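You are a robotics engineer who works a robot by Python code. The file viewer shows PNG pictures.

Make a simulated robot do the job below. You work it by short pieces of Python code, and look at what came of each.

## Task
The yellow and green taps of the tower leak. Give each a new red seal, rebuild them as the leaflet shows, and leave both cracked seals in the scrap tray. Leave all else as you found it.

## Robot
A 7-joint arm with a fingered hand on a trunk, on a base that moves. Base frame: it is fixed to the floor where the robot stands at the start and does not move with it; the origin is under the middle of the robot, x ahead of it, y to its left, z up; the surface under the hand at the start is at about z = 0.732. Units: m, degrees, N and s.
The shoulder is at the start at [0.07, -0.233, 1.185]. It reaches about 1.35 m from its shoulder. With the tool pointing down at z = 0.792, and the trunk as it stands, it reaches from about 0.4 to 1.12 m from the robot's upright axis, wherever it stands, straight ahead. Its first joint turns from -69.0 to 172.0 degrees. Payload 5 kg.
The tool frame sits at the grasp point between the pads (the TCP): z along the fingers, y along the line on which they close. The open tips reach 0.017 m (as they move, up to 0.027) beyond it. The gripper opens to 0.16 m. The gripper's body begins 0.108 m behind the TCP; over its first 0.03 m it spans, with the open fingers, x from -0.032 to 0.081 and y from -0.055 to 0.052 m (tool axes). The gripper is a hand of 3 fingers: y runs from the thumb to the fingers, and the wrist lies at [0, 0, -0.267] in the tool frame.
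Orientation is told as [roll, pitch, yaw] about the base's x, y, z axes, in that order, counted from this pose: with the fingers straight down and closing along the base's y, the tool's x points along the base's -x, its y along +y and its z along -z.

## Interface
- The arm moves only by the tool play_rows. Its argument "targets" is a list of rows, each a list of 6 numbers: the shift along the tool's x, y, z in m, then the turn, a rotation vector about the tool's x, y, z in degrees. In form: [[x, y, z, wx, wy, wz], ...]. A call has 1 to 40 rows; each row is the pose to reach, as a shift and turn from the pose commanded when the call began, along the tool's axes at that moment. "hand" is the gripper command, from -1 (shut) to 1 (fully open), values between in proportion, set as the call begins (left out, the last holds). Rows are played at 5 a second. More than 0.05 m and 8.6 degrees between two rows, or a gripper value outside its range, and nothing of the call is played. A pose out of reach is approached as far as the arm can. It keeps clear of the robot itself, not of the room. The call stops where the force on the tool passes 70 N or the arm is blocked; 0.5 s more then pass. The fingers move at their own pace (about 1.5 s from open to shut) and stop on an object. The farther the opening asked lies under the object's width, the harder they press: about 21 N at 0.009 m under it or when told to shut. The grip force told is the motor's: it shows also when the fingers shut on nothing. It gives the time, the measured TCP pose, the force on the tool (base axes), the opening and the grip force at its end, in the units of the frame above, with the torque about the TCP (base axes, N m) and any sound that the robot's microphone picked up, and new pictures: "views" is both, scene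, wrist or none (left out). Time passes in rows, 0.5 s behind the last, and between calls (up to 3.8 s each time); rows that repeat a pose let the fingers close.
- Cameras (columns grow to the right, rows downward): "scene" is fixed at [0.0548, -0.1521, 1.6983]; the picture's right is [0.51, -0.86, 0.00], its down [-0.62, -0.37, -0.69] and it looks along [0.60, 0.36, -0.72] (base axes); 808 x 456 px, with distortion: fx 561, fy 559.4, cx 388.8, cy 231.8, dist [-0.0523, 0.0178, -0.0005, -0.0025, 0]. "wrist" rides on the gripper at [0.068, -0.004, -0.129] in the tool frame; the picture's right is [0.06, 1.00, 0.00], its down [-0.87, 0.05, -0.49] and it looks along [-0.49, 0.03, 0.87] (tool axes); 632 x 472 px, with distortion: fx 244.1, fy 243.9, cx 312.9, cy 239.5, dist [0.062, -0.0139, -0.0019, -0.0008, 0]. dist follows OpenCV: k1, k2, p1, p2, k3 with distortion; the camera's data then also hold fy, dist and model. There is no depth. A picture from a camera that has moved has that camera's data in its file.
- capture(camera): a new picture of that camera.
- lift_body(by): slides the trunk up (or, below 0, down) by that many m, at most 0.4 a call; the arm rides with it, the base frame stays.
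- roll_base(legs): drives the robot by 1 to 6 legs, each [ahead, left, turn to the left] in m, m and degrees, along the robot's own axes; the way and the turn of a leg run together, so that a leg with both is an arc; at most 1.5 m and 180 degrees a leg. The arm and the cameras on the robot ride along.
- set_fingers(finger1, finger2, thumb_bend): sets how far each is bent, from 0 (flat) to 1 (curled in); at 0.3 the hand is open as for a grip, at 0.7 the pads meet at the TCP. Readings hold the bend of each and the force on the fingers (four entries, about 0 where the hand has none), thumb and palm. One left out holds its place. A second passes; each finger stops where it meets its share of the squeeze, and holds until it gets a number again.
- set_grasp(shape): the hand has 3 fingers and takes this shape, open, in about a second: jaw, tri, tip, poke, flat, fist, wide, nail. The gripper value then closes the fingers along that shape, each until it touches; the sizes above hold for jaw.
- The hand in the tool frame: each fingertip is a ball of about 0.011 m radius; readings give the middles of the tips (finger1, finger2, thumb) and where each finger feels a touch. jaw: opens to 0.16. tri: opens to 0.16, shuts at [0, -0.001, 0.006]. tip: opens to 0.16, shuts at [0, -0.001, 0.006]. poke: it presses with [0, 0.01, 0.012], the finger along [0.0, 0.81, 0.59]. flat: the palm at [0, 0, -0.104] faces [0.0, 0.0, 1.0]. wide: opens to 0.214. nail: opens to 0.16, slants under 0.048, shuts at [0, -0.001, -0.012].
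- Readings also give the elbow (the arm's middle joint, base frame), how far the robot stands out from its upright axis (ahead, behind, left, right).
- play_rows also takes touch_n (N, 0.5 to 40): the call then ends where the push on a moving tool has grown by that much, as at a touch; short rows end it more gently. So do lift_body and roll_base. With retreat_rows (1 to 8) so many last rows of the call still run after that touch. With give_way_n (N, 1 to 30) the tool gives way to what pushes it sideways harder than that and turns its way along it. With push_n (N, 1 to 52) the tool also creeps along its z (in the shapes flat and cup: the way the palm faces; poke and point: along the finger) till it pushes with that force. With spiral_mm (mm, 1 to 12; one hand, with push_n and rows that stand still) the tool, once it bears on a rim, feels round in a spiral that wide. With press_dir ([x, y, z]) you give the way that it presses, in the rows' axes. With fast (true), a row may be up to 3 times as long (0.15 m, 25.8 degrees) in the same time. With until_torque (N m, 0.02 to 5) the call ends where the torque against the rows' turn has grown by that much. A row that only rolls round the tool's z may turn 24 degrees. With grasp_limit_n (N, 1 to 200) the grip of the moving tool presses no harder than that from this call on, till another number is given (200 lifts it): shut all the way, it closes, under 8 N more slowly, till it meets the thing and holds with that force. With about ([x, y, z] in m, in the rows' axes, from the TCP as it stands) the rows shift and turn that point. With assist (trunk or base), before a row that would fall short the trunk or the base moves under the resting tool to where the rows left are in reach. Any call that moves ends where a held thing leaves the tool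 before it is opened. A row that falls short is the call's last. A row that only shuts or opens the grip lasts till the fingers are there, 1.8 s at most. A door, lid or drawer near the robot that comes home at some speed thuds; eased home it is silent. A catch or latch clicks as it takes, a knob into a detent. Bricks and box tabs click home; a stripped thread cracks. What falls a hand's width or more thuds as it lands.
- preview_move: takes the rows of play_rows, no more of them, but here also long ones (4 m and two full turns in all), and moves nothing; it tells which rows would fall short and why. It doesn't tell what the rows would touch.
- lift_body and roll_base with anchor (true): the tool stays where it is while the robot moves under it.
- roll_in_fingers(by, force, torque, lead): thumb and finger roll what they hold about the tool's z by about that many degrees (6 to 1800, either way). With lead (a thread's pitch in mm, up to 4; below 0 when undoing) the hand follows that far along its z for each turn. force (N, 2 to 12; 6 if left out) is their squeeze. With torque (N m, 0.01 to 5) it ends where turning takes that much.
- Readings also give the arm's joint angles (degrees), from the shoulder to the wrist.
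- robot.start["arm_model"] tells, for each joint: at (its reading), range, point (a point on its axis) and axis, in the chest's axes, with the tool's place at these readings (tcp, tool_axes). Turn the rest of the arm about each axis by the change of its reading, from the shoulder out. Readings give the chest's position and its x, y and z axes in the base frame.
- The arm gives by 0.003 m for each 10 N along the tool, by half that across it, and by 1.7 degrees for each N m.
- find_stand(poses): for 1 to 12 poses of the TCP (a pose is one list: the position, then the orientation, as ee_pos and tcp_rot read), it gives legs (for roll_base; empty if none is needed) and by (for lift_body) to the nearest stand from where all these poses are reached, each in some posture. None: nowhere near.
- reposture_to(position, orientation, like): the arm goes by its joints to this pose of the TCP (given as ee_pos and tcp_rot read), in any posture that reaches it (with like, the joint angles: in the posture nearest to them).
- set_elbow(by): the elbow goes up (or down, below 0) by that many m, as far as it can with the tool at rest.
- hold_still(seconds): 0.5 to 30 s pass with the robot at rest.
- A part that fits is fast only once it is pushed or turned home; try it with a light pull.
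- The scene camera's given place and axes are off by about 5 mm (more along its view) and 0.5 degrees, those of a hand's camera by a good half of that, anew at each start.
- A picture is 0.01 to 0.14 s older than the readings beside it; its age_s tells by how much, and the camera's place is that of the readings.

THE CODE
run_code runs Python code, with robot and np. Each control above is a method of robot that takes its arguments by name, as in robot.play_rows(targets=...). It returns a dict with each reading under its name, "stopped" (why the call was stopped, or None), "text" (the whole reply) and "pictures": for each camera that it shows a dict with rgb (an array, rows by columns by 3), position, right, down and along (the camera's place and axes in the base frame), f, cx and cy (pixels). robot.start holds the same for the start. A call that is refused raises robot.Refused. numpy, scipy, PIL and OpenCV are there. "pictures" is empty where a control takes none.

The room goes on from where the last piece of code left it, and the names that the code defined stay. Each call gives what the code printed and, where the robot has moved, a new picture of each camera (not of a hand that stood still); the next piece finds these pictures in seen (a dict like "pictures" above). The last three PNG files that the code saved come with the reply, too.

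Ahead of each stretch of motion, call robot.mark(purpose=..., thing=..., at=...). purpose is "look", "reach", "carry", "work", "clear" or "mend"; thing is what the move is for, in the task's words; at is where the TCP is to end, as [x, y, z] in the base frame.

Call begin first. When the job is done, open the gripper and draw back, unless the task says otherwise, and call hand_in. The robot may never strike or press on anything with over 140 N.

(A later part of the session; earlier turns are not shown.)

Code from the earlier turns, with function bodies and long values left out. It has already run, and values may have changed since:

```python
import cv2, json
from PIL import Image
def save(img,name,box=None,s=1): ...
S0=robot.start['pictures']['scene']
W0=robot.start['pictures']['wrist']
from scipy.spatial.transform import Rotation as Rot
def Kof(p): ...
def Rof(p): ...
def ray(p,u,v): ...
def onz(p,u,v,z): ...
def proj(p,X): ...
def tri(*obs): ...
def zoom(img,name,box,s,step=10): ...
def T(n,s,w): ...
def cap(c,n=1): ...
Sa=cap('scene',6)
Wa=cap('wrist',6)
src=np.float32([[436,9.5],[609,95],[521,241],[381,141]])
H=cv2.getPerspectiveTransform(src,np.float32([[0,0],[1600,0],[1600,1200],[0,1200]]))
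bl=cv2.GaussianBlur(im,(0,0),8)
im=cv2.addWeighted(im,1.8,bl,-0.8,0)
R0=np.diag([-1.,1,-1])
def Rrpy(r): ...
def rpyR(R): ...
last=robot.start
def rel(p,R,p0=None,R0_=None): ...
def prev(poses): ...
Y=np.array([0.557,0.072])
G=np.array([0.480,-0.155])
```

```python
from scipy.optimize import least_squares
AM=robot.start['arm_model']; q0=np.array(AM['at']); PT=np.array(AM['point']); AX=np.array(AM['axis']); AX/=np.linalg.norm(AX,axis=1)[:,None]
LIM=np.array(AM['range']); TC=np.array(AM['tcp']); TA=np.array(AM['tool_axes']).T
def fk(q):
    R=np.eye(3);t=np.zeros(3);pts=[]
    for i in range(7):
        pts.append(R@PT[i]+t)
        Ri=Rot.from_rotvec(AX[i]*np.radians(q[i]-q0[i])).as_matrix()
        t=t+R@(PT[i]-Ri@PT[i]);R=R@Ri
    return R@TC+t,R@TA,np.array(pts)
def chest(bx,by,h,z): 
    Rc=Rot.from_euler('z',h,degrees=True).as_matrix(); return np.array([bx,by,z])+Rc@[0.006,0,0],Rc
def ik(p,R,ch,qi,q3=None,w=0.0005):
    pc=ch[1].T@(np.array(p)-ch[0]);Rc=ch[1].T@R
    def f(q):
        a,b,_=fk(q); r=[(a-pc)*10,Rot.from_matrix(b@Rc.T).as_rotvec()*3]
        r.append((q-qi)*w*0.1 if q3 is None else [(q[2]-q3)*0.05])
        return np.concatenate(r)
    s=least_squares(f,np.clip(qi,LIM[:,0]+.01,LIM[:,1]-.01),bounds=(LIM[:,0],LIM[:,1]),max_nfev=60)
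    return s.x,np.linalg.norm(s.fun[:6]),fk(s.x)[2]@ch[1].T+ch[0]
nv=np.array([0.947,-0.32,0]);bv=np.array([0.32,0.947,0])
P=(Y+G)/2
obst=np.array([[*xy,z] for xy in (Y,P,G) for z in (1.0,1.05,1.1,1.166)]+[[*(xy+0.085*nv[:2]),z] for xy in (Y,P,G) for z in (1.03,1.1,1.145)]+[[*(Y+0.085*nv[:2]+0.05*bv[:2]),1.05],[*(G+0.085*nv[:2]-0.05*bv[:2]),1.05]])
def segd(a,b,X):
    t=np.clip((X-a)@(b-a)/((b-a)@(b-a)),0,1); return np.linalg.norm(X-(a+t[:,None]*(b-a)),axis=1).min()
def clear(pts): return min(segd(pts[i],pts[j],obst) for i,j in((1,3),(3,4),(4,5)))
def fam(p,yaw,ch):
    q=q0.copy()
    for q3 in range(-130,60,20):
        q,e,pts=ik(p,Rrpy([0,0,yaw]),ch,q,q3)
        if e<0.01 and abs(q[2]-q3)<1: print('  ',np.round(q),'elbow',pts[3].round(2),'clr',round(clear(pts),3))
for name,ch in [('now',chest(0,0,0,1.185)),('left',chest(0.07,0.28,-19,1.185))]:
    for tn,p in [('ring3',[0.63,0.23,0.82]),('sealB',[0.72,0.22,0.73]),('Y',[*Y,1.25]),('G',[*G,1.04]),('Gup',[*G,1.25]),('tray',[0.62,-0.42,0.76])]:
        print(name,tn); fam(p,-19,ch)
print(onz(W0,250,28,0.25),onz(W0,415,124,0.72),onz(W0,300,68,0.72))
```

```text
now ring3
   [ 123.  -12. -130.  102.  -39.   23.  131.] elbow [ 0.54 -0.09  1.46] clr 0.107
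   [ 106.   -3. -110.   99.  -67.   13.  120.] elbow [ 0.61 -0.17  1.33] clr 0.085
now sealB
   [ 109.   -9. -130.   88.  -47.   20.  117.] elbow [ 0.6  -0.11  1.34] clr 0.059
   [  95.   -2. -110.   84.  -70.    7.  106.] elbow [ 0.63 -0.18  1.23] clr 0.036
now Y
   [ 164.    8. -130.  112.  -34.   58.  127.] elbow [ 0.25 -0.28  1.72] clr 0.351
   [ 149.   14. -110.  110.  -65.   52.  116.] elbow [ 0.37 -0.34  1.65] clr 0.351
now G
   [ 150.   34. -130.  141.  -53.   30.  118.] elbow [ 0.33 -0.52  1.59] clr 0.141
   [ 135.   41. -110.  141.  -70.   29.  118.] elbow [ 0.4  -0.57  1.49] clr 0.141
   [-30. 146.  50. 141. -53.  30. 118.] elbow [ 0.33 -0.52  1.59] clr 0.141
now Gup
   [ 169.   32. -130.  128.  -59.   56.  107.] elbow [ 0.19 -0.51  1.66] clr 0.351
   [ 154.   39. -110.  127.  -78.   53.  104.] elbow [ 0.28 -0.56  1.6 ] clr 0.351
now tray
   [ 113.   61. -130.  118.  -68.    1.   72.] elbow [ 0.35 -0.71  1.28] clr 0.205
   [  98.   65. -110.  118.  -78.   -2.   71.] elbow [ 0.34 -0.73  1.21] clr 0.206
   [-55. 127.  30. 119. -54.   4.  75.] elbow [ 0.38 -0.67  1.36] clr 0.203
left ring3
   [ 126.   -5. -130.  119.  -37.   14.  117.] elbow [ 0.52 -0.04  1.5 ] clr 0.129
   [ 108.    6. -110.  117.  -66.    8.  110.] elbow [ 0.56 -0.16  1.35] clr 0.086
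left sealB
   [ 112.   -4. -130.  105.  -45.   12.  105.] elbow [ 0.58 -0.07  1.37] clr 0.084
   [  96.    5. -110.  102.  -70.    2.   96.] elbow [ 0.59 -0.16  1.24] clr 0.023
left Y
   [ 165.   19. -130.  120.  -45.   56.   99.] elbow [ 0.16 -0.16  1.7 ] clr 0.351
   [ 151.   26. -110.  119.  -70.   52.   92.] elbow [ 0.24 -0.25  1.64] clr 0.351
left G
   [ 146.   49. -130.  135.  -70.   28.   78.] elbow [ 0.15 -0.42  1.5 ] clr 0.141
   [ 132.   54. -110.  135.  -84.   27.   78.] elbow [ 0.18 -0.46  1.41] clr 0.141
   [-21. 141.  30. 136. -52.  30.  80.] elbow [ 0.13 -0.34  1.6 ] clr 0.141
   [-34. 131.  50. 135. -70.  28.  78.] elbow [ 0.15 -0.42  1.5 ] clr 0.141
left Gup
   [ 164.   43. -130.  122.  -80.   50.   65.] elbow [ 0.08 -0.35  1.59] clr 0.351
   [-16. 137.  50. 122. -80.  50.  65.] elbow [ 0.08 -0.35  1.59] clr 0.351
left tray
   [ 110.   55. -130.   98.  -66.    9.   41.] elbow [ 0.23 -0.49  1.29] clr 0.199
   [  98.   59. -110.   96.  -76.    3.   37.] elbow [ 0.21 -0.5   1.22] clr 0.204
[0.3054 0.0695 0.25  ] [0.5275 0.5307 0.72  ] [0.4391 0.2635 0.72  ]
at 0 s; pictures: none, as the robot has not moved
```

```python
import time
def famq(p,yaw,ch,q3s=(-140,-125,-110,-95,-80)):
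    out=[];q=np.array([120,10,-130,110,-50,20,110.])
    for q3 in q3s:
        q,e,pts=ik(p,Rrpy([0,0,yaw]),ch,q,q3)
        if e<0.01 and abs(q[2]-q3)<1: out.append((q.copy(),pts))
    return out
def camat(bx,by,h,z):
    Rc=Rot.from_euler('z',h,degrees=True).as_matrix();p=dict(S0)
    p['position']=np.array([bx,by,z-1.1848])+Rc@S0['position']
    for k in('right','down','along'):p[k]=Rc@S0[k]
    return p
t=time.time()
for z in (1.185,1.33,1.45):
  for s,h in ((0,0),(0.2,0),(0.2,-19),(0.4,-19),(0.4,0)):
    bx,by=(s*bv)[:2]; ch=chest(bx,by,h,z); o=[]
    for tn,p in [('ring3',[0.63,0.23,0.82]),('sealB',[0.72,0.22,0.73]),('Y',[*Y,1.25]),('G',[*G,1.04]),('Gup',[*G,1.25]),('tray',[0.62,-0.42,0.76])]:
        F=famq(p,-19,ch); o.append(tn+' %d:%.2f-%.2f'%(len(F),min([clear(x[1]) for x in F]or[0]),max([clear(x[1]) for x in F]or[0])))
    c=camat(bx,by,h,z)
    print(z,s,h,' '.join(o),proj(c,[[*Y,1.04],[*G,1.04],[0.62,-0.42,0.73]]).round().tolist())
print(time.time()-t)
```

```text
1.185 0 0 ring3 3:0.09-0.12 sealB 4:0.02-0.08 Y 4:0.34-0.35 G 4:0.14-0.14 Gup 2:0.35-0.35 tray 4:0.20-0.21 [[431.0, 274.0], [557.0, 380.0], [691.0, 476.0]]
1.185 0.2 0 ring3 3:0.10-0.14 sealB 3:0.05-0.11 Y 2:0.31-0.34 G 0:0.00-0.00 Gup 0:0.00-0.00 tray 4:0.20-0.21 [[534.0, 360.0], [696.0, 499.0], [807.0, 574.0]]
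1.185 0.2 -19 ring3 3:0.05-0.12 sealB 3:0.03-0.11 Y 3:0.35-0.35 G 3:0.14-0.14 Gup 1:0.35-0.35 tray 4:0.20-0.21 [[428.0, 304.0], [589.0, 378.0], [688.0, 420.0]]
1.185 0.4 -19 ring3 3:0.09-0.14 sealB 3:0.03-0.12 Y 2:0.35-0.35 G 1:0.14-0.14 Gup 0:0.00-0.00 tray 4:0.20-0.21 [[560.0, 364.0], [749.0, 451.0], [805.0, 474.0]]
1.185 0.4 0 ring3 3:0.08-0.14 sealB 3:0.05-0.10 Y 0:0.00-0.00 G 0:0.00-0.00 Gup 0:0.00-0.00 tray 3:0.20-0.21 [[665.0, 472.0], [886.0, 661.0], [962.0, 703.0]]
1.33 0 0 ring3 3:0.10-0.13 sealB 4:0.03-0.09 Y 4:0.35-0.35 G 3:0.14-0.14 Gup 4:0.35-0.35 tray 5:0.21-0.21 [[427.0, 328.0], [536.0, 429.0], [661.0, 505.0]]
1.33 0.2 0 ring3 3:0.10-0.14 sealB 4:0.04-0.12 Y 4:0.35-0.35 G 0:0.00-0.00 Gup 0:0.00-0.00 tray 5:0.21-0.21 [[516.0, 410.0], [652.0, 536.0], [762.0, 594.0]]
1.33 0.2 -19 ring3 3:0.10-0.14 sealB 4:0.01-0.11 Y 4:0.35-0.35 G 3:0.14-0.14 Gup 3:0.35-0.35 tray 5:0.20-0.21 [[424.0, 356.0], [564.0, 426.0], [660.0, 452.0]]
1.33 0.4 -19 ring3 3:0.09-0.14 sealB 4:0.01-0.12 Y 3:0.35-0.35 G 2:0.14-0.14 Gup 1:0.35-0.35 tray 5:0.20-0.21 [[539.0, 413.0], [700.0, 493.0], [764.0, 502.0]]
1.33 0.4 0 ring3 3:0.08-0.14 sealB 4:0.05-0.12 Y 2:0.35-0.35 G 0:0.00-0.00 Gup 0:0.00-0.00 tray 5:0.21-0.21 [[627.0, 512.0], [803.0, 676.0], [889.0, 708.0]]
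1.45 0 0 ring3 4:0.06-0.14 sealB 5:0.02-0.09 Y 4:0.35-0.35 G 3:0.14-0.14 Gup 4:0.35-0.35 tray 5:0.21-0.21 [[423.0, 364.0], [522.0, 460.0], [640.0, 524.0]]
1.45 0.2 0 ring3 4:0.05-0.14 sealB 4:0.06-0.13 Y 4:0.35-0.35 G 0:0.00-0.00 Gup 0:0.00-0.00 tray 5:0.21-0.21 [[504.0, 442.0], [624.0, 559.0], [730.0, 608.0]]
1.45 0.2 -19 ring3 3:0.09-0.14 sealB 4:0.01-0.11 Y 4:0.35-0.35 G 3:0.14-0.14 Gup 3:0.35-0.35 tray 5:0.20-0.21 [[421.0, 392.0], [547.0, 457.0], [641.0, 474.0]]
1.45 0.4 -19 ring3 3:0.08-0.14 sealB 4:0.02-0.12 Y 4:0.35-0.35 G 3:0.14-0.14 Gup 1:0.35-0.35 tray 5:0.20-0.21 [[525.0, 446.0], [668.0, 520.0], [736.0, 522.0]]
1.45 0.4 0 ring3 4:0.06-0.14 sealB 5:0.02-0.13 Y 0:0.00-0.00 G 2:0.14-0.14 Gup 0:0.00-0.00 tray 5:0.20-0.21 [[602.0, 538.0], [753.0, 686.0], [842.0, 711.0]]
21.347409963607788
at 0 s; pictures: none, as the robot has not moved
```

```python
def rodr(a,th):
    K=np.array([[0,-a[2],a[1]],[a[2],0,-a[0]],[-a[1],a[0],0]]);return np.eye(3)+np.sin(th)*K+(1-np.cos(th))*K@K
def fkJ(q):
    R=np.eye(3);t=np.zeros(3);pts=[];axs=[]
    for i in range(7):
        pts.append(R@PT[i]+t);axs.append(R@AX[i])
        Ri=rodr(AX[i],np.radians(q[i]-q0[i])); t=t+R@(PT[i]-Ri@PT[i]);R=R@Ri
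    p=R@TC+t;pts=np.array(pts);axs=np.array(axs)
    return p,R@TA,pts,np.vstack([np.cross(axs,p-pts).T,axs.T])
def ikf(p,R,ch,qi,j,val):
    pc=ch[1].T@(np.array(p)-ch[0]);Rc=ch[1].T@R;q=np.array(qi,float);q[j]=val;idx=[i for i in range(7) if i!=j]
    for it in range(40):
        a,b,pts,J=fkJ(q);E=Rc@b.T
        e=np.r_[pc-a,0.5*np.array([E[2,1]-E[1,2],E[0,2]-E[2,0],E[1,0]-E[0,1]])]
        if np.linalg.norm(e)<1e-4 and np.trace(E)>2: break
        Jr=J[:,idx];d=Jr.T@np.linalg.solve(Jr@Jr.T+1e-4*np.eye(6),e);d*=min(1,0.4/np.abs(d).max());q[idx]+=np.degrees(d)
    else: return None
    if (q<LIM[:,0]-.5).any() or (q>LIM[:,1]+.5).any(): return None
    return q,pts@ch[1].T+ch[0]
def fam2(p,yaw,ch):
    out=[]
    for q5 in (-83,-70,-55,-40,-25):
        r=ikf(p,Rrpy([0,0,yaw]),ch,[120,10,-120,100,-60,20,100],4,q5)
        if r: out.append(r)
    return out
t=time.time()
for z in (1.185,1.35):
  for nn in (-0.12,-0.25):
   for s,h in ((0,0),(0.15,0),(0.3,0),(0.15,-19),(0.3,-19),(0.45,-19)):
    bx,by=(s*bv+nn*nv)[:2]; ch=chest(bx,by,h,z); o=[]
    for tn,p in [('ring3',[0.63,0.23,0.82]),('sealB',[0.72,0.22,0.73]),('sealA',[0.752,0.333,0.73]),('Y',[*Y,1.25]),('G',[*G,1.04]),('Gup',[*G,1.25]),('tray',[0.62,-0.42,0.76])]:
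        F=fam2(p,-19,ch); o.append(tn+' %d:%.2f-%.2f'%(len(F),min([clear(x[1]) for x in F]or[0]),max([clear(x[1]) for x in F]or[0])) if tn[0] in 'rs' else tn+' %d'%len(F))
    c=camat(bx,by,h,z)
    print(z,nn,s,h,' '.join(o),proj(c,[[*Y,1.04],[*G,1.04],[0.62,-0.42,0.73]]).round().tolist())
print(time.time()-t)
```

```text
1.185 -0.12 0 0 ring3 5:0.04-0.11 sealB 4:0.02-0.05 sealA 4:0.03-0.09 Y 5 G 3 Gup 3 tray 3 [[485.0, 236.0], [610.0, 330.0], [724.0, 432.0]]
1.185 -0.12 0.15 0 ring3 5:0.05-0.13 sealB 4:0.01-0.08 sealA 4:0.02-0.12 Y 4 G 2 Gup 1 tray 2 [[559.0, 292.0], [708.0, 404.0], [807.0, 496.0]]
1.185 -0.12 0.3 0 ring3 4:0.05-0.13 sealB 4:0.01-0.10 sealA 4:0.01-0.16 Y 2 G 0 Gup 0 tray 2 [[647.0, 358.0], [827.0, 494.0], [905.0, 571.0]]
1.185 -0.12 0.15 -19 ring3 5:0.03-0.13 sealB 4:0.03-0.06 sealA 1:0.03-0.03 Y 5 G 4 Gup 3 tray 3 [[435.0, 239.0], [580.0, 299.0], [674.0, 359.0]]
1.185 -0.12 0.3 -19 ring3 5:0.04-0.14 sealB 5:0.03-0.11 sealA 5:0.03-0.18 Y 4 G 2 Gup 2 tray 3 [[523.0, 275.0], [684.0, 343.0], [753.0, 393.0]]
1.185 -0.12 0.45 -19 ring3 4:0.04-0.13 sealB 4:0.03-0.10 sealA 4:0.03-0.16 Y 3 G 1 Gup 0 tray 2 [[620.0, 316.0], [800.0, 391.0], [839.0, 430.0]]
1.185 -0.25 0 0 ring3 4:0.05-0.11 sealB 3:0.03-0.05 sealA 0:0.00-0.00 Y 4 G 3 Gup 2 tray 3 [[536.0, 201.0], [659.0, 283.0], [757.0, 389.0]]
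1.185 -0.25 0.15 0 ring3 4:0.04-0.12 sealB 4:0.01-0.06 sealA 4:0.07-0.13 Y 3 G 2 Gup 1 tray 2 [[609.0, 250.0], [754.0, 347.0], [836.0, 446.0]]
1.185 -0.25 0.3 0 ring3 4:0.04-0.13 sealB 4:0.02-0.08 sealA 4:0.04-0.15 Y 2 G 1 Gup 0 tray 2 [[695.0, 307.0], [867.0, 423.0], [930.0, 512.0]]
1.185 -0.25 0.15 -19 ring3 5:0.06-0.14 sealB 4:0.04-0.08 sealA 0:0.00-0.00 Y 5 G 3 Gup 3 tray 3 [[469.0, 193.0], [604.0, 244.0], [686.0, 313.0]]
1.185 -0.25 0.3 -19 ring3 5:0.06-0.14 sealB 4:0.02-0.09 sealA 4:0.10-0.17 Y 4 G 3 Gup 2 tray 3 [[551.0, 223.0], [700.0, 280.0], [760.0, 343.0]]
1.185 -0.25 0.45 -19 ring3 4:0.07-0.14 sealB 4:0.03-0.10 sealA 4:0.08-0.18 Y 2 G 2 Gup 1 tray 1 [[641.0, 258.0], [805.0, 320.0], [840.0, 375.0]]
1.35 -0.12 0 0 ring3 4:0.05-0.12 sealB 4:0.02-0.07 sealA 0:0.00-0.00 Y 5 G 3 Gup 3 tray 3 [[474.0, 298.0], [581.0, 388.0], [689.0, 467.0]]
1.35 -0.12 0.15 0 ring3 4:0.06-0.13 sealB 4:0.01-0.10 sealA 4:0.02-0.15 Y 4 G 2 Gup 2 tray 3 [[538.0, 352.0], [662.0, 456.0], [760.0, 526.0]]
1.35 -0.12 0.3 0 ring3 4:0.06-0.14 sealB 4:0.01-0.11 sealA 4:0.01-0.19 Y 3 G 1 Gup 0 tray 3 [[612.0, 413.0], [758.0, 536.0], [841.0, 594.0]]
1.35 -0.12 0.15 -19 ring3 4:0.04-0.13 sealB 4:0.03-0.08 sealA 0:0.00-0.00 Y 5 G 4 Gup 4 tray 4 [[430.0, 301.0], [556.0, 358.0], [646.0, 399.0]]
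1.35 -0.12 0.3 -19 ring3 5:0.04-0.14 sealB 4:0.03-0.10 sealA 4:0.03-0.16 Y 4 G 3 Gup 2 tray 3 [[506.0, 336.0], [644.0, 399.0], [716.0, 430.0]]
1.35 -0.12 0.45 -19 ring3 4:0.04-0.14 sealB 4:0.04-0.11 sealA 4:0.03-0.18 Y 3 G 2 Gup 1 tray 3 [[590.0, 374.0], [742.0, 443.0], [792.0, 465.0]]
1.35 -0.25 0 0 ring3 4:0.04-0.12 sealB 2:0.07-0.09 sealA 0:0.00-0.00 Y 4 G 3 Gup 3 tray 3 [[520.0, 263.0], [626.0, 343.0], [720.0, 427.0]]
1.35 -0.25 0.15 0 ring3 4:0.04-0.13 sealB 4:0.01-0.08 sealA 2:0.11-0.13 Y 3 G 2 Gup 2 tray 3 [[583.0, 311.0], [705.0, 403.0], [789.0, 480.0]]
1.35 -0.25 0.3 0 ring3 4:0.04-0.14 sealB 4:0.02-0.09 sealA 4:0.05-0.17 Y 2 G 1 Gup 0 tray 3 [[656.0, 366.0], [798.0, 473.0], [868.0, 541.0]]
1.35 -0.25 0.15 -19 ring3 4:0.05-0.13 sealB 1:0.08-0.08 sealA 0:0.00-0.00 Y 5 G 4 Gup 3 tray 3 [[461.0, 255.0], [579.0, 305.0], [659.0, 355.0]]
1.35 -0.25 0.3 -19 ring3 4:0.05-0.14 sealB 4:0.03-0.10 sealA 3:0.14-0.18 Y 4 G 3 Gup 2 tray 2 [[533.0, 285.0], [662.0, 339.0], [725.0, 383.0]]
1.35 -0.25 0.45 -19 ring3 4:0.06-0.14 sealB 4:0.03-0.11 sealA 4:0.11-0.19 Y 3 G 2 Gup 2 tray 1 [[611.0, 318.0], [752.0, 377.0], [796.0, 413.0]]
2.710381031036377
at 0 s; pictures: none, as the robot has not moved
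```

```python
def mkobst(handles=(Y,P,G)):
    o=[[*xy,z] for xy in (Y,P,G) for z in (1.0,1.04,1.075)]+[[*xy,z] for xy in handles for z in (1.1,1.14,1.166)]
    for xy in (Y,P,G):
        c=np.array([*xy,1.114])+0.085*nv
        o+=[list(c+0.031*(np.cos(a)*bv+np.sin(a)*np.array([0,0,1]))) for a in np.radians(np.arange(-45,226,45))]
    o+=[[*(Y+0.085*nv[:2]+0.05*bv[:2]),1.06],[*(G+0.085*nv[:2]-0.05*bv[:2]),1.06]]
    return np.array(o)
obst=mkobst((P,G))
def at3(p,yaw,ch,q3): 
    return ikf(p,Rrpy([0,0,yaw]),ch,[120,10,-120,100,-50,20,100],2,q3)
for z in (1.185,1.3,1.42):
   for s,h in ((0,0),(0.08,0),(0.15,0),(0.15,-10),(0.22,-10),(0.22,-19),(0.3,-19),(0.38,-19),(0.38,-30)):
    bx,by=(s*bv)[:2]; ch=chest(bx,by,h,z); o=[]
    for tn,p in [('sealB',[0.72,0.22,0.73]),('sealA',[0.752,0.333,0.73]),('ring2',[0.66,0.313,0.81])]:
        rr=[at3(p,-19,ch,q3) for q3 in(-146,-135,-120)]
        o.append(tn+' '+'/'.join('%.3f'%clear(r[1]) if r else '--' for r in rr))
    for tn,p in [('Y',[*Y,1.25]),('G',[*G,1.04]),('Gup',[*G,1.25]),('tray',[0.62,-0.42,0.76])]:
        o.append(tn+' %d'%len(fam2(p,-19,ch)))
    c=camat(bx,by,h,z)
    print(z,s,h,' '.join(o),proj(c,[[*Y,1.04],[*G,1.04],[0.62,-0.42,0.73],[0.53,0.3,0.73]]).round().astype(int).tolist())
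```

```text
1.185 0 0 sealB 0.081/0.062/0.038 sealA --/0.113/0.066 ring2 --/0.186/0.148 Y 5 G 4 Gup 2 tray 2 [[431, 274], [557, 380], [691, 476], [318, 335]]
1.185 0.08 0 sealB 0.094/0.074/0.052 sealA 0.163/0.133/0.085 ring2 --/0.195/0.153 Y 4 G 0 Gup 1 tray 2 [[469, 306], [608, 424], [734, 513], [342, 361]]
1.185 0.15 0 sealB 0.103/0.082/0.061 sealA 0.181/0.148/0.096 ring2 0.219/0.201/0.157 Y 3 G 0 Gup 0 tray 2 [[506, 337], [658, 466], [776, 547], [364, 386]]
1.185 0.15 -10 sealB 0.105/0.082/0.050 sealA --/0.150/0.093 ring2 --/0.210/0.167 Y 4 G 3 Gup 2 tray 2 [[450, 308], [603, 404], [715, 466], [318, 380]]
1.185 0.22 -10 sealB 0.111/0.087/0.055 sealA 0.199/0.163/0.104 ring2 --/0.214/0.168 Y 4 G 2 Gup 1 tray 2 [[491, 334], [656, 437], [756, 491], [345, 402]]
1.185 0.22 -19 sealB --/0.090/0.050 sealA --/--/0.104 ring2 --/--/0.181 Y 4 G 3 Gup 2 tray 3 [[440, 309], [604, 384], [699, 425], [306, 398]]
1.185 0.3 -19 sealB 0.121/0.093/0.052 sealA --/0.179/0.111 ring2 --/0.221/0.179 Y 4 G 2 Gup 1 tray 2 [[492, 333], [666, 413], [745, 446], [342, 419]]
1.185 0.38 -19 sealB 0.121/0.091/0.050 sealA 0.226/0.183/0.113 ring2 0.222/0.222/0.174 Y 3 G 1 Gup 0 tray 2 [[546, 358], [731, 443], [793, 468], [379, 440]]
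1.185 0.38 -30 sealB 0.131/0.102/0.052 sealA --/--/0.121 ring2 --/0.222/0.193 Y 4 G 3 Gup 2 tray 3 [[484, 319], [658, 367], [714, 386], [337, 429]]
1.3 0 0 sealB 0.087/0.070/0.049 sealA --/0.118/0.077 ring2 --/0.188/0.148 Y 5 G 4 Gup 4 tray 3 [[428, 317], [540, 420], [666, 499], [323, 364]]
1.3 0.08 0 sealB 0.101/0.084/0.063 sealA 0.169/0.140/0.095 ring2 0.217/0.197/0.154 Y 5 G 0 Gup 3 tray 3 [[462, 349], [584, 460], [705, 534], [345, 390]]
1.3 0.15 0 sealB 0.112/0.094/0.073 sealA 0.188/0.157/0.110 ring2 0.221/0.203/0.158 Y 5 G 0 Gup 2 tray 2 [[494, 378], [627, 499], [742, 566], [366, 413]]
1.3 0.15 -10 sealB 0.108/0.087/0.059 sealA --/0.151/0.097 ring2 --/0.208/0.160 Y 5 G 3 Gup 3 tray 3 [[444, 351], [580, 442], [689, 489], [323, 408]]
1.3 0.22 -10 sealB 0.116/0.094/0.065 sealA 0.200/0.164/0.108 ring2 --/0.212/0.161 Y 5 G 0 Gup 2 tray 3 [[481, 375], [626, 473], [726, 513], [348, 428]]
1.3 0.22 -19 sealB 0.115/0.090/0.054 sealA --/--/0.100 ring2 --/--/0.167 Y 5 G 3 Gup 3 tray 3 [[436, 352], [582, 423], [676, 451], [312, 425]]
1.3 0.3 -19 sealB 0.121/0.094/0.057 sealA --/0.173/0.108 ring2 --/0.220/0.165 Y 5 G 3 Gup 2 tray 3 [[482, 374], [636, 450], [717, 471], [345, 445]]
1.3 0.38 -19 sealB 0.122/0.094/0.056 sealA 0.222/0.179/0.111 ring2 0.222/0.217/0.160 Y 4 G 2 Gup 1 tray 3 [[530, 398], [694, 478], [761, 491], [380, 465]]
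1.3 0.38 -30 sealB 0.126/0.095/0.049 sealA --/0.183/0.107 ring2 --/0.222/0.170 Y 5 G 3 Gup 2 tray 3 [[475, 361], [631, 407], [691, 414], [341, 455]]
1.42 0 0 sealB 0.090/0.075/0.054 sealA --/--/0.093 ring2 --/0.188/0.149 Y 5 G 4 Gup 4 tray 4 [[424, 355], [525, 453], [645, 520], [327, 391]]
1.42 0.08 0 sealB 0.106/0.090/0.068 sealA 0.170/0.144/0.102 ring2 0.218/0.196/0.154 Y 5 G 0 Gup 0 tray 3 [[455, 385], [564, 491], [680, 552], [348, 415]]
1.42 0.15 0 sealB 0.117/0.100/0.078 sealA 0.190/0.161/0.116 ring2 0.222/0.202/0.157 Y 5 G 0 Gup 0 tray 3 [[484, 413], [602, 527], [713, 582], [367, 438]]
1.42 0.15 -10 sealB 0.109/0.089/0.062 sealA --/0.149/0.100 ring2 --/0.202/0.153 Y 5 G 3 Gup 3 tray 4 [[439, 387], [561, 474], [666, 510], [328, 433]]
1.42 0.22 -10 sealB 0.118/0.097/0.068 sealA 0.196/0.163/0.110 ring2 0.222/0.205/0.154 Y 5 G 3 Gup 2 tray 4 [[472, 411], [602, 502], [700, 533], [351, 452]]
1.42 0.22 -19 sealB 0.112/0.089/0.055 sealA --/--/0.098 ring2 --/0.207/0.153 Y 5 G 3 Gup 3 tray 4 [[431, 389], [563, 456], [655, 474], [318, 449]]
1.42 0.3 -19 sealB 0.119/0.094/0.059 sealA 0.204/0.166/0.105 ring2 --/0.208/0.151 Y 5 G 3 Gup 2 tray 4 [[473, 410], [611, 481], [693, 492], [349, 468]]
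1.42 0.38 -19 sealB 0.122/0.096/0.059 sealA 0.214/0.173/0.110 ring2 0.222/0.205/0.148 Y 4 G 2 Gup 2 tray 4 [[517, 432], [662, 507], [732, 512], [381, 487]]
1.42 0.38 -30 sealB 0.119/0.090/0.047 sealA --/0.168/0.100 ring2 --/0.211/0.150 Y 5 G 3 Gup 3 tray 4 [[467, 397], [608, 441], [670, 438], [344, 477]]
at 0 s; pictures: none, as the robot has not moved
```

```python
LOG=[]
def st(r,full=False):
    global last
    last=r; LOG.append(r)
    print('t',r['time'],'stop:',r['stopped'],'pos',r['ee_pos'],'rot',r['tcp_rot'],'F',r['contact_force'],'T',r['torque'],'w',r['gripper_width'],'g',r['finger_force'])
    print('   q',r['joint angles'],'elbow',r['elbow'],'chest',r['chest position'],'ff',r['finger forces'])
    known=set(robot.start.keys())
    ex={k:v for k,v in r.items() if k not in known}
    if ex: print('   extra',ex)
    if full: print(r['text'])
    return r
robot.mark(purpose='reach',thing='yellow tap: stand square to the tower',at=[0.69,0.34,1.22])
r=st(robot.roll_base(legs=[[0.02,0.25,-19]]),True)
```

```text
t 2.3 stop: None pos [0.6915, 0.3439, 1.2213] rot [-0.1, 0.0, -19.8] F [0.1, -0.2, -0.5] T [-0.03, 0.04, -0.02] w 0.1601 g 0.2
   q [133.7, -6.3, -92.4, 87.8, -83.7, 43.6, 95.6] elbow [0.4612, -0.0331, 1.5699] chest [0.0673, 0.2508, 1.1841] ff [0.0, 0.0, 0.0, 0.0, 0.0, 0.1]
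time: 2.3
ee_pos: [0.6915, 0.3439, 1.2213]
tcp_rot: [-0.1, 0.0, -19.8]
contact_force: [0.1, -0.2, -0.5]
torque: [-0.03, 0.04, -0.02]
gripper_width: 0.1601
finger_force: 0.2
shape: jaw
bend: [0.3, 0.3, 0.3]
finger forces: [0.0, 0.0, 0.0, 0.0, 0.0, 0.1]
fingertips: [[0.015, 0.09, 0.0055], [-0.0143, 0.0895, 0.006], [0.0003, -0.0919, 0.0048]]
joint angles: [133.7, -6.3, -92.4, 87.8, -83.7, 43.6, 95.6]
elbow: [0.4612, -0.0331, 1.5699]
trunk travel left (down, up): [-0.575, 0.365]
robot x, y, heading: [0.0659, 0.249, -19.6]
stands out: [0.616, 0.28, 0.4, 0.31]
chest position: [0.0673, 0.2508, 1.1841]
chest axes: [[0.9415, -0.337, -0.004], [0.337, 0.9415, 0.0001], [0.0037, -0.0014, 1.0]]
at 2 s; pictures: scene, wrist
```

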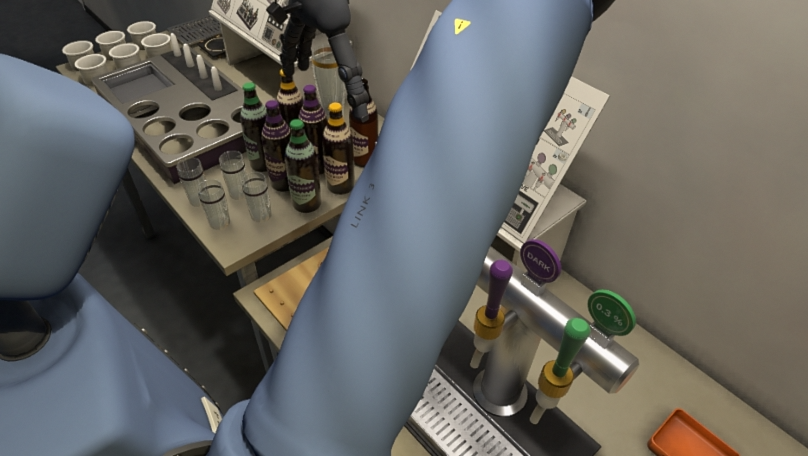

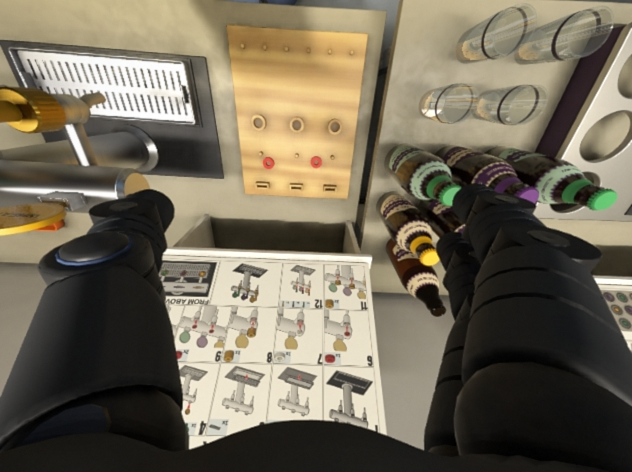

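```python
S1=cap('scene',4);W1=cap('wrist',6)
print({k:v for k,v in S1.items() if k!='rgb'})
im=cv2.resize(np.ascontiguousarray(W1['rgb'][245:440,160:390][::-1,::-1]),None,fx=6.5,fy=6.5,interpolation=cv2.INTER_LANCZOS4)
bl=cv2.GaussianBlur(im,(0,0),6); im=cv2.addWeighted(im,1.6,bl,-0.6,0)
save(im,'a.png')
zoom(W1['rgb'],'b.png',(210,15,390,210),6)
zoom(S1['rgb'],'c.png',(460,230,760,456),5)
```

```text
{'position': array([ 0.0548, -0.1521,  1.6983]), 'right': array([ 0.5125, -0.8587,  0.    ]), 'down': array([-0.6183, -0.3691, -0.6939]), 'along': array([ 0.5958,  0.3557, -0.7201]), 'f': 561.0, 'cx': 388.8, 'cy': 231.8, 'fy': 559.4, 'dist': array([-0.0523,  0.0178, -0.0005, -0.0025,  0.    ]), 'model': 'radial', 'age_s': 0.032}
at 2 s; pictures: a.png, b.png, c.png
```

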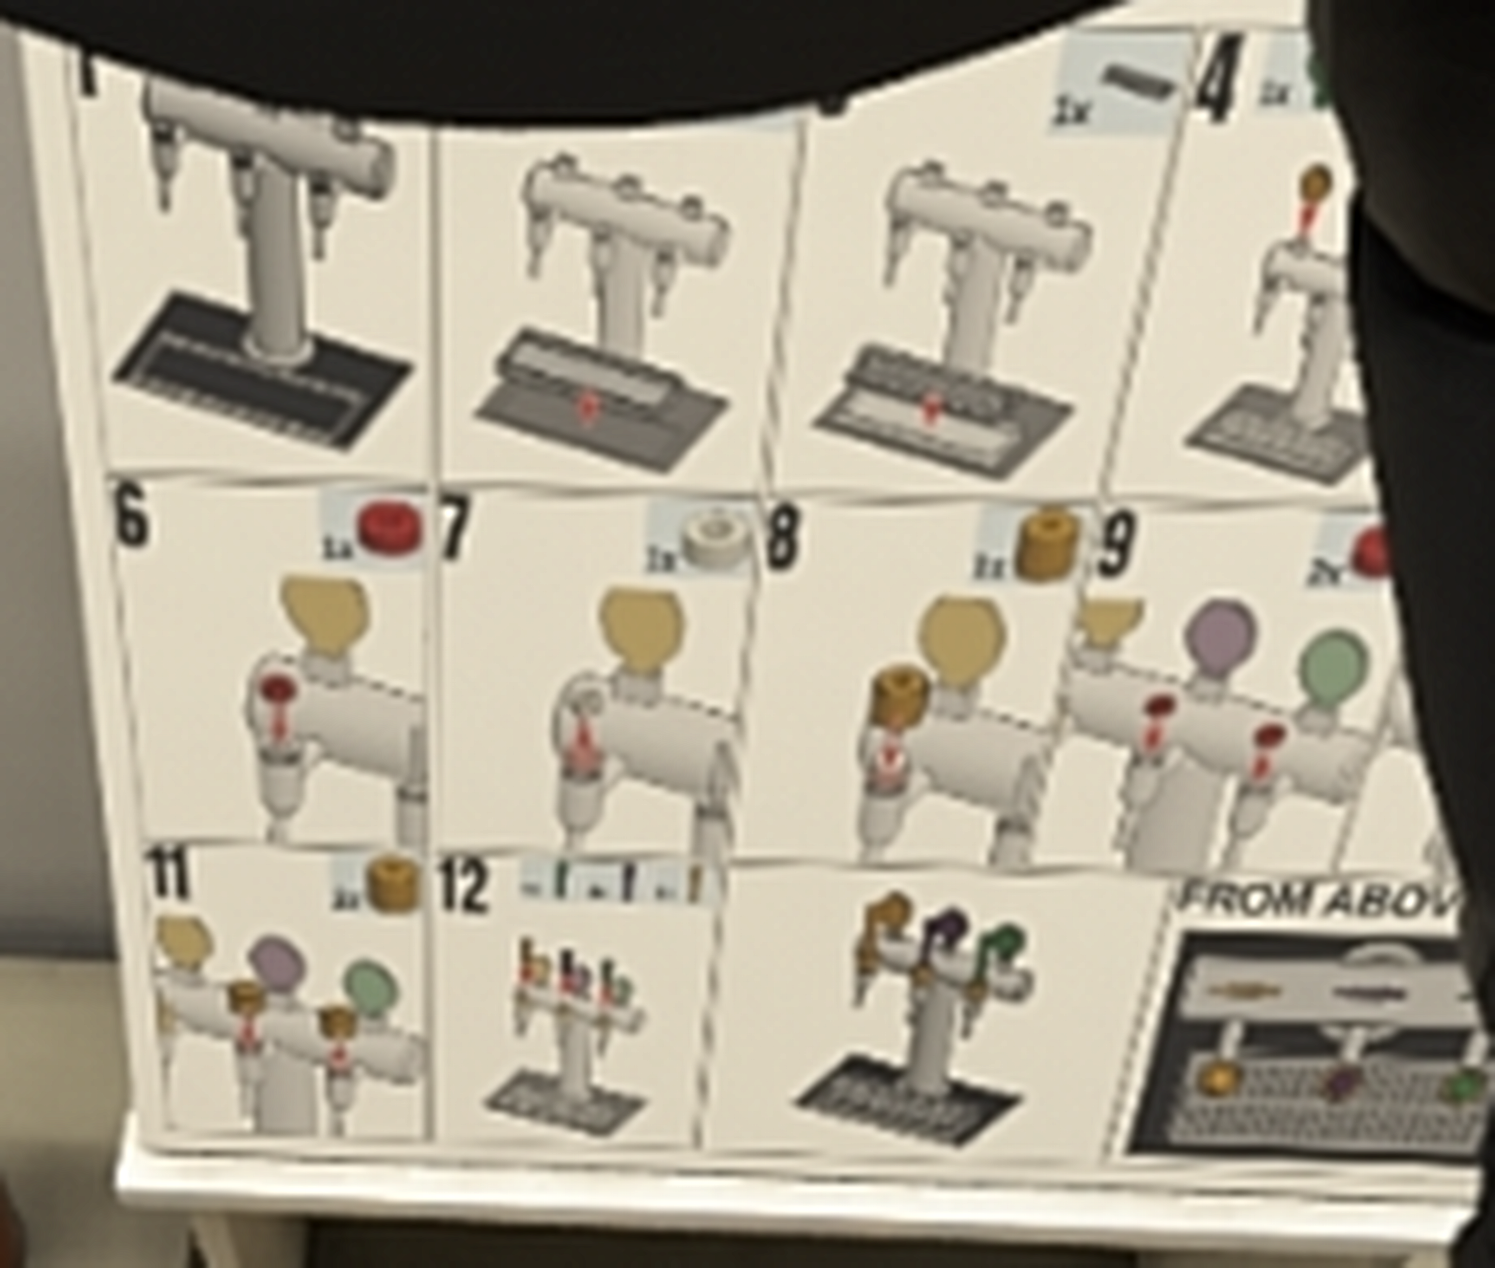

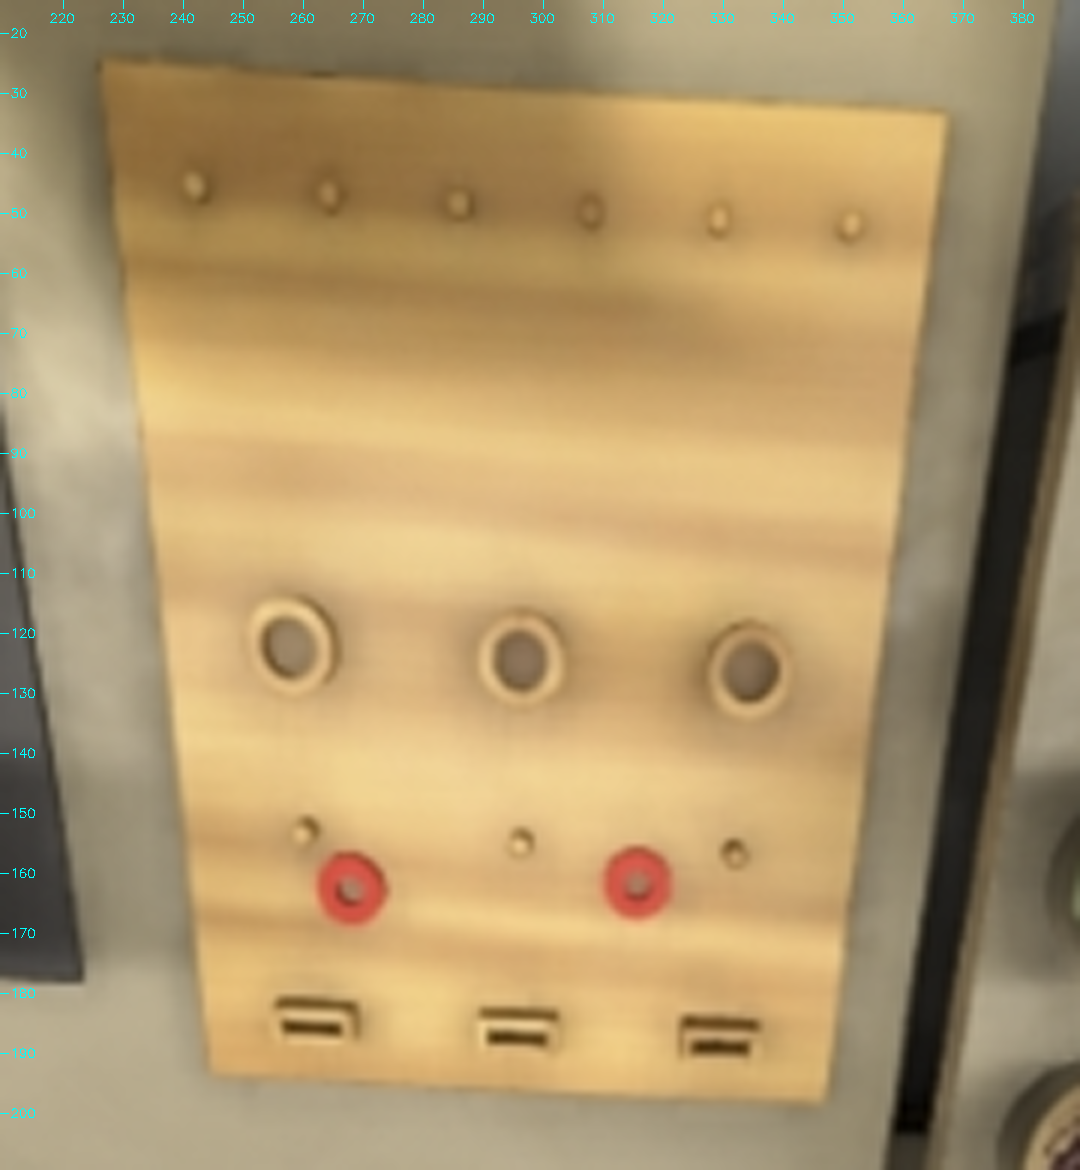

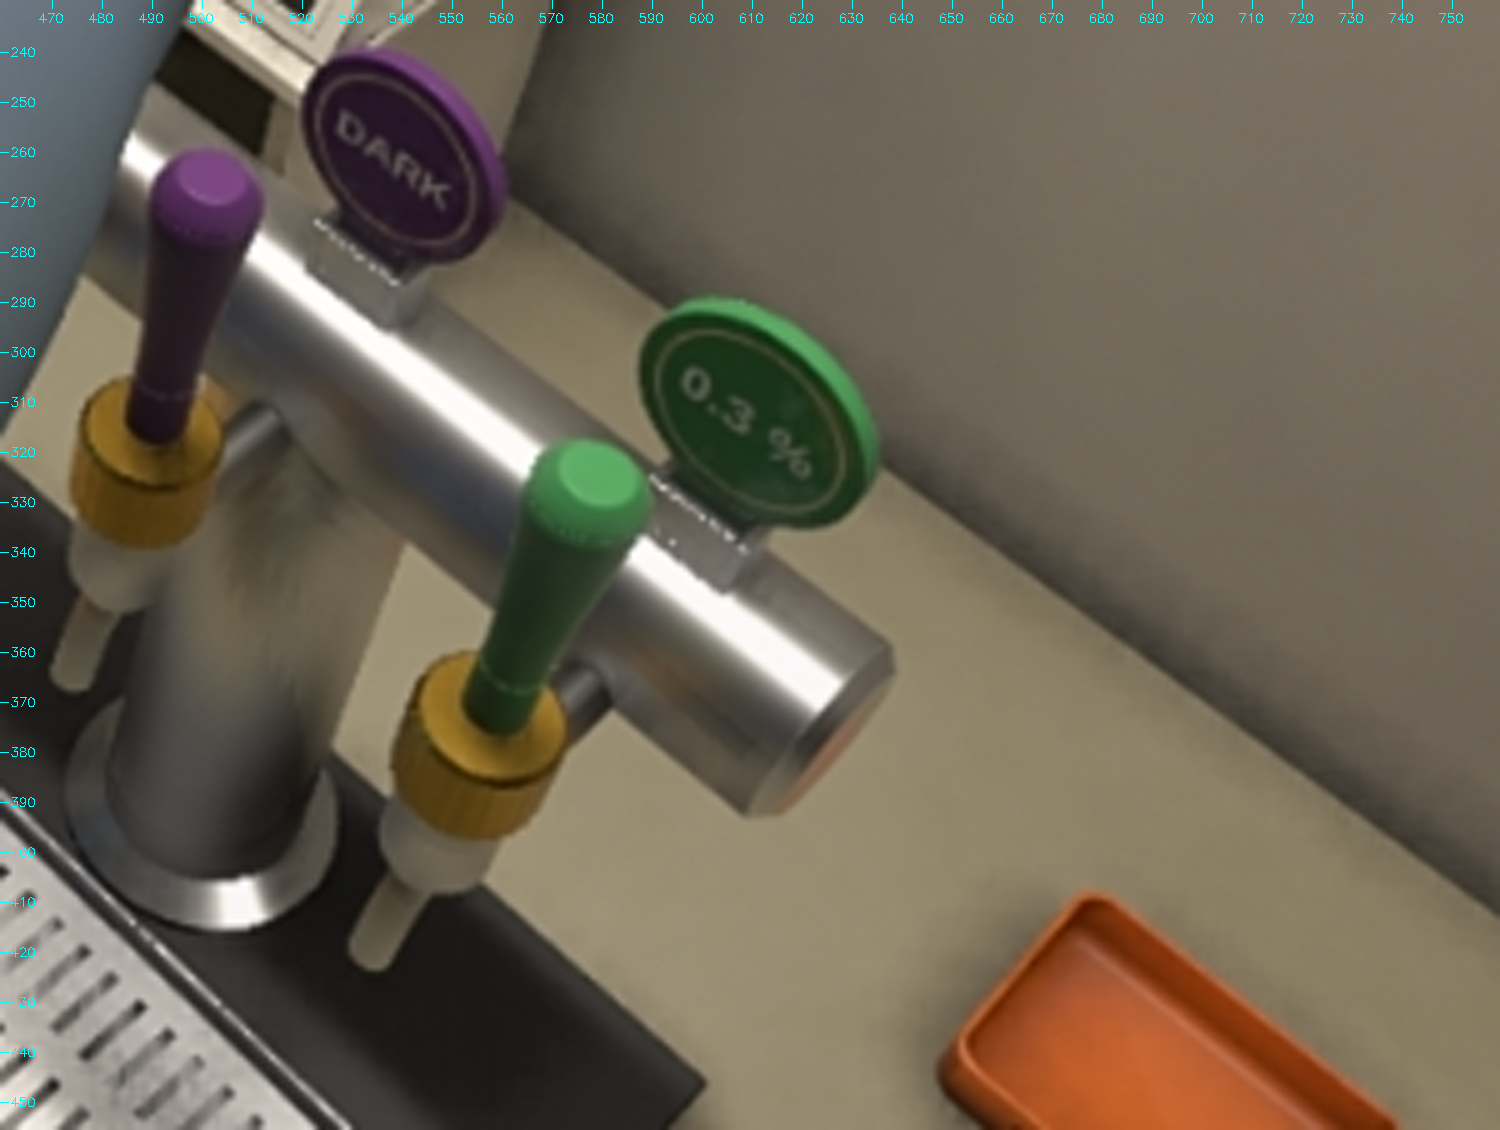

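```python
def T3(n,s,w0,w1):
    X,r=tri((S0,*s),(W0,*w0),(W1,*w1)); X2,r2=tri((W0,*w0),(W1,*w1)); X3,r3=tri((S0,*s),(W1,*w1));print(n,X,r,'ww',X2,r2,'sw1',X3,r3); return X
T3('sealA',(362.3,259.3),(321.2,212.2),(315.7,161.6))
T3('sealB',(397.8,287.6),(279.5,199.2),(268.1,162.4))
T3('ring1',(324.8,265.0),(346.8,191.7),(334.5,126.3))
T3('ring2',(347.6,288.0),(316.3,179.2),(296.3,124.4))
T3('ring3',(372.0,312.2),(284,165.3),(257.7,121.6))
T3('boardc',(325.7,374.2),(286.5,83),(226.3,24.3))
T3('boardc2',(369.3,223.3),(336,247.8),(347,198.5))
T3('boardc3',(445,289.5),(247.5,216),(244.2,193.5))
T3('yspout',(422,315.5),(165,128),(101,98))
for n,u,v,z in [('ytop',436.5,214.3,1.166),('ptop',501.8,265.2,1.166),('gtop',578.8,324,1.166),('ybon',431.3,266.5,1.059),('pbon',489.8,315.3,1.059),('gbon',558.5,373,1.059),('tray a',678,408,0.745),('tray b',648,441,0.745),('tray c',738,454,0.745)]:
    X=onz(S1,u,v,z);print(n,X,'n,b',X@nv,X@bv)
```

```text
sealA [0.7525 0.3339 0.7277] [0.0013, 0.0019, 0.0007] ww [0.7526 0.3335 0.7293] [0.0012, 0.0012] sw1 [0.7523 0.3348 0.7267] [0.0004, 0.0004]
sealB [0.7212 0.221  0.7306] [0.0017, 0.0023, 0.0009] ww [0.7224 0.2201 0.7289] [0.0015, 0.0015] sw1 [0.7211 0.222  0.7293] [0.0007, 0.0007]
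ring1 [0.6898 0.3956 0.7326] [0.0, 0.0015, 0.0015] ww [0.6899 0.3956 0.7323] [0.0015, 0.0015] sw1 [0.6897 0.3964 0.732 ] [0.0007, 0.0007]
ring2 [0.6616 0.3139 0.7331] [0.0008, 0.0015, 0.0008] ww [0.6617 0.3137 0.7341] [0.0011, 0.0011] sw1 [0.6613 0.3146 0.7325] [0.0, 0.0]
ring3 [0.6324 0.2327 0.7358] [0.0008, 0.0014, 0.0007] ww [0.6329 0.2321 0.7339] [0.001, 0.001] sw1 [0.6323 0.2334 0.7351] [0.0002, 0.0002]
boardc [0.4664 0.237  0.7248] [0.0009, 0.001, 0.0018] ww [0.4659 0.2372 0.7238] [0.0014, 0.0014] sw1 [0.4664 0.2376 0.7244] [0.0013, 0.0013]
boardc2 [0.8714 0.389  0.715 ] [0.0025, 0.0022, 0.0006] ww [0.8723 0.3883 0.7155] [0.0011, 0.0011] sw1 [0.8714 0.3902 0.7133] [0.0014, 0.0014]
boardc3 [0.7779 0.1311 0.7233] [0.0045, 0.0026, 0.0019] ww [0.7801 0.1296 0.7231] [0.0004, 0.0004] sw1 [0.7775 0.1318 0.7218] [0.0032, 0.0032]
yspout [0.5457 0.0768 0.94  ] [0.0005, 0.0015, 0.0013] ww [0.5455 0.0721 0.9325] [0.0005, 0.0005] sw1 [0.5465 0.0775 0.9392] [0.0003, 0.0003]
ytop [0.5569 0.0721 1.166 ] n,b 0.5043259466242188 0.24650270186822804
ptop [ 0.5177 -0.0403  1.166 ] n,b 0.5031688543715495 0.12747220030011558
gtop [ 0.4805 -0.1518  1.166 ] n,b 0.5036266994185586 0.010016503268183144
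ybon [0.5543 0.0721 1.059 ] n,b 0.5018392391109069 0.24565044459947338
pbon [ 0.517  -0.0396  1.059 ] n,b 0.5022782647532559 0.12797551021327974
gbon [ 0.4788 -0.1528  1.059 ] n,b 0.5023213973198618 0.008484441387145096
tray a [ 0.7289 -0.3701  0.745 ] n,b 0.808713319076836 -0.11723595050044039
tray b [ 0.6373 -0.3366  0.745 ] n,b 0.7112639804827021 -0.11484537565069529
tray c [ 0.6929 -0.481   0.745 ] n,b 0.8100778725189711 -0.23382590482461077
at 2 s; pictures: none, as the robot has not moved
```

```python
from scipy.spatial.transform import Slerp
Y=np.array([0.556,0.072]);P=np.array([0.5175,-0.040]);G=np.array([0.479,-0.1525]);YAW=-19.
def here(): return np.array(last['ee_pos']),Rrpy(last['tcp_rot'])
def hv(w): return float(np.clip(w/0.08-1,-1,1))
def mkpath(wps,yaw=None,v=0.04,rnd=0.04,acc=0.014,R=None,vend=None,rotspan=(0,1)):
    p0,Ra=here(); pts=[p0]+[np.array(w,float) for w in wps]
    Rb=R if R is not None else (Ra if yaw is None else Rrpy([0,0,yaw]))
    poly=[pts[0]]
    for i in range(1,len(pts)-1):
        a,b,c=pts[i-1],pts[i],pts[i+1];la=np.linalg.norm(b-a);lc=np.linalg.norm(c-b)
        r=min(rnd,la*(0.5 if i>1 else 0.6),lc*(0.5 if i<len(pts)-2 else 0.6))
        s=b+(a-b)/la*r;e=b+(c-b)/lc*r
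        for t in np.linspace(0,1,12): poly.append((1-t)**2*s+2*t*(1-t)*b+t*t*e)
    poly.append(pts[-1]);poly=np.array(poly)
    d=np.r_[0,np.cumsum(np.linalg.norm(np.diff(poly,axis=0),axis=1))];L=d[-1]
    rv=Rot.from_matrix(Ra.T@Rb).as_rotvec(degrees=True);ang=np.linalg.norm(rv)
    for n in range(1,80):
        k=np.arange(n); steps=np.minimum(np.minimum((k+0.7)*acc,(n-k-0.3)*acc),v)
        if steps.sum()>=L and ang*steps.max()/steps.sum()/(rotspan[1]-rotspan[0])<8.0: break
    s=np.cumsum(steps)/steps.sum();rows=[]
    for f in s:
        p=np.array([np.interp(f*L,d,poly[:,i]) for i in range(3)])
        g=np.clip((f-rotspan[0])/(rotspan[1]-rotspan[0]),0,1)
        rows.append([float(x) for x in np.r_[Ra.T@(p-p0),rv*g]])
    return rows
def go(wps,yaw=None,w=None,v=0.04,rnd=0.04,acc=0.014,R=None,hold=0,rotspan=(0,1),**kw):
    rows=mkpath(wps,yaw,v,rnd,acc,R,rotspan=rotspan); rows+= [rows[-1]]*hold
    if w is not None: kw['hand']=hv(w)
    return st(robot.play_rows(targets=rows,**kw))
def check(wps,yaw=None,**k):
    print(robot.preview_move(targets=mkpath(wps,yaw,**k))['text'])
check([[*Y,1.205]],YAW)
robot.mark(purpose='reach',thing='yellow tap handle',at=[*Y,1.14])
r=go([[0.6,0.15,1.225],[*Y,1.205]],YAW,w=0.065)
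```

```text
every row is in reach
fingertips at the last pose, as now bent (base frame): [[0.569, 0.162, 1.2], [0.598, 0.153, 1.2], [0.525, -0.015, 1.201]]
t 5.5 stop: None pos [0.5549, 0.0719, 1.206] rot [0.2, 0.1, -18.7] F [0.0, 0.3, 0.6] T [0.0, -0.03, 0.04] w 0.0645 g 0.0
   q [144.7, 23.8, -104.7, 120.9, -69.7, 46.6, 98.2] elbow [0.28, -0.2786, 1.609] chest [0.0656, 0.2483, 1.1846] ff [0.0, 0.0, 0.0, 0.1, 0.1, 0.0]
   extra {"joints allow a turn about the tool's z of": [70.0, -280.0]}
at 6 s; pictures: scene, wrist
```

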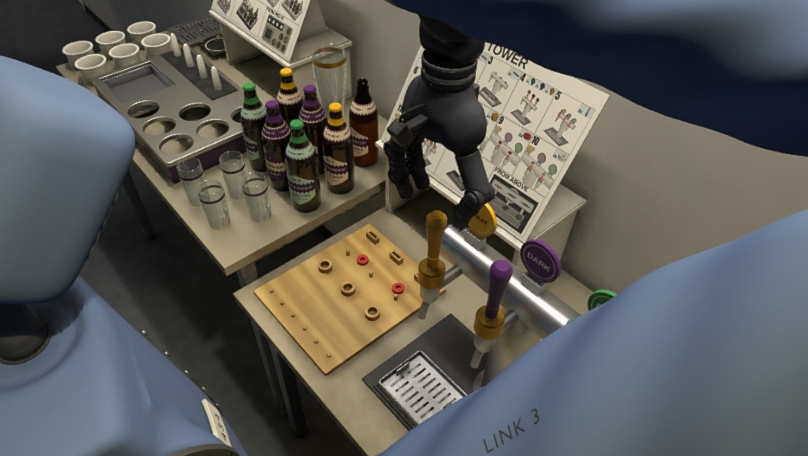

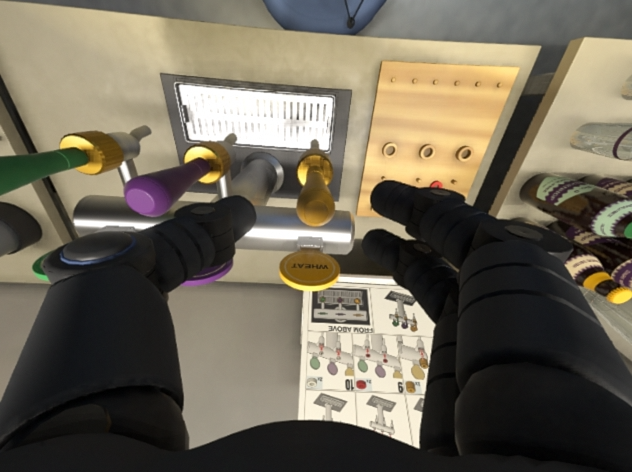

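```python
S2=cap('scene',3);W2=cap('wrist',4)
print(last['fingertips'],last['bend'])
def circ(p,c,r,n=48):
    a=np.linspace(0,2*np.pi,n,endpoint=False); return proj(p,np.array(c)+r*np.c_[np.cos(a),np.sin(a),0*a])
def ov(p,name,box,s,circs=(),pts=(),step=10,gam=1):
    x0,y0,x1,y1=box
    img=p['rgb'] if gam==1 else (255*(p['rgb']/255.)**gam).astype(np.uint8)
    zoom(img,name,box,s,step);im=np.array(Image.open(name))
    cols=[(0,255,0),(255,0,255),(0,200,255),(255,255,255),(255,80,0)]
    for i,(c,r) in enumerate(circs):
        for u,v in circ(p,c,r): cv2.circle(im,(int((u-x0+.5)*s),int((v-y0+.5)*s)),1,cols[i%5],-1)
    for i,X in enumerate(pts):
        u,v=proj(p,X)[0];cv2.drawMarker(im,(int((u-x0+.5)*s),int((v-y0+.5)*s)),cols[i%5],cv2.MARKER_CROSS,14,1)
    Image.fromarray(im).save(name)
cs=[([*Y,1.166],0.008),([*Y,1.157],0.014),([*Y,1.059],0.019),([*Y,1.025],0.019)]
ov(W2,'a.png',(270,130,370,240),10,cs)
ov(S2,'b.png',(385,140,505,325),7,cs,[np.array(last['ee_pos'])+Rrpy(last['tcp_rot'])@np.array(t) for t in last['fingertips']],gam=0.7)
ov(W2,'c.png',(110,110,270,240),7,[([*P,1.166],0.008),([*P,1.157],0.014),([*P,1.059],0.019),([*P,1.025],0.019)])
```

```text
[[0.0144, 0.0434, 0.0057], [-0.0154, 0.0427, 0.0057], [0.0007, -0.0453, 0.0049]] [0.54, 0.54, 0.54]
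at 6 s; pictures: a.png, b.png, c.png
```

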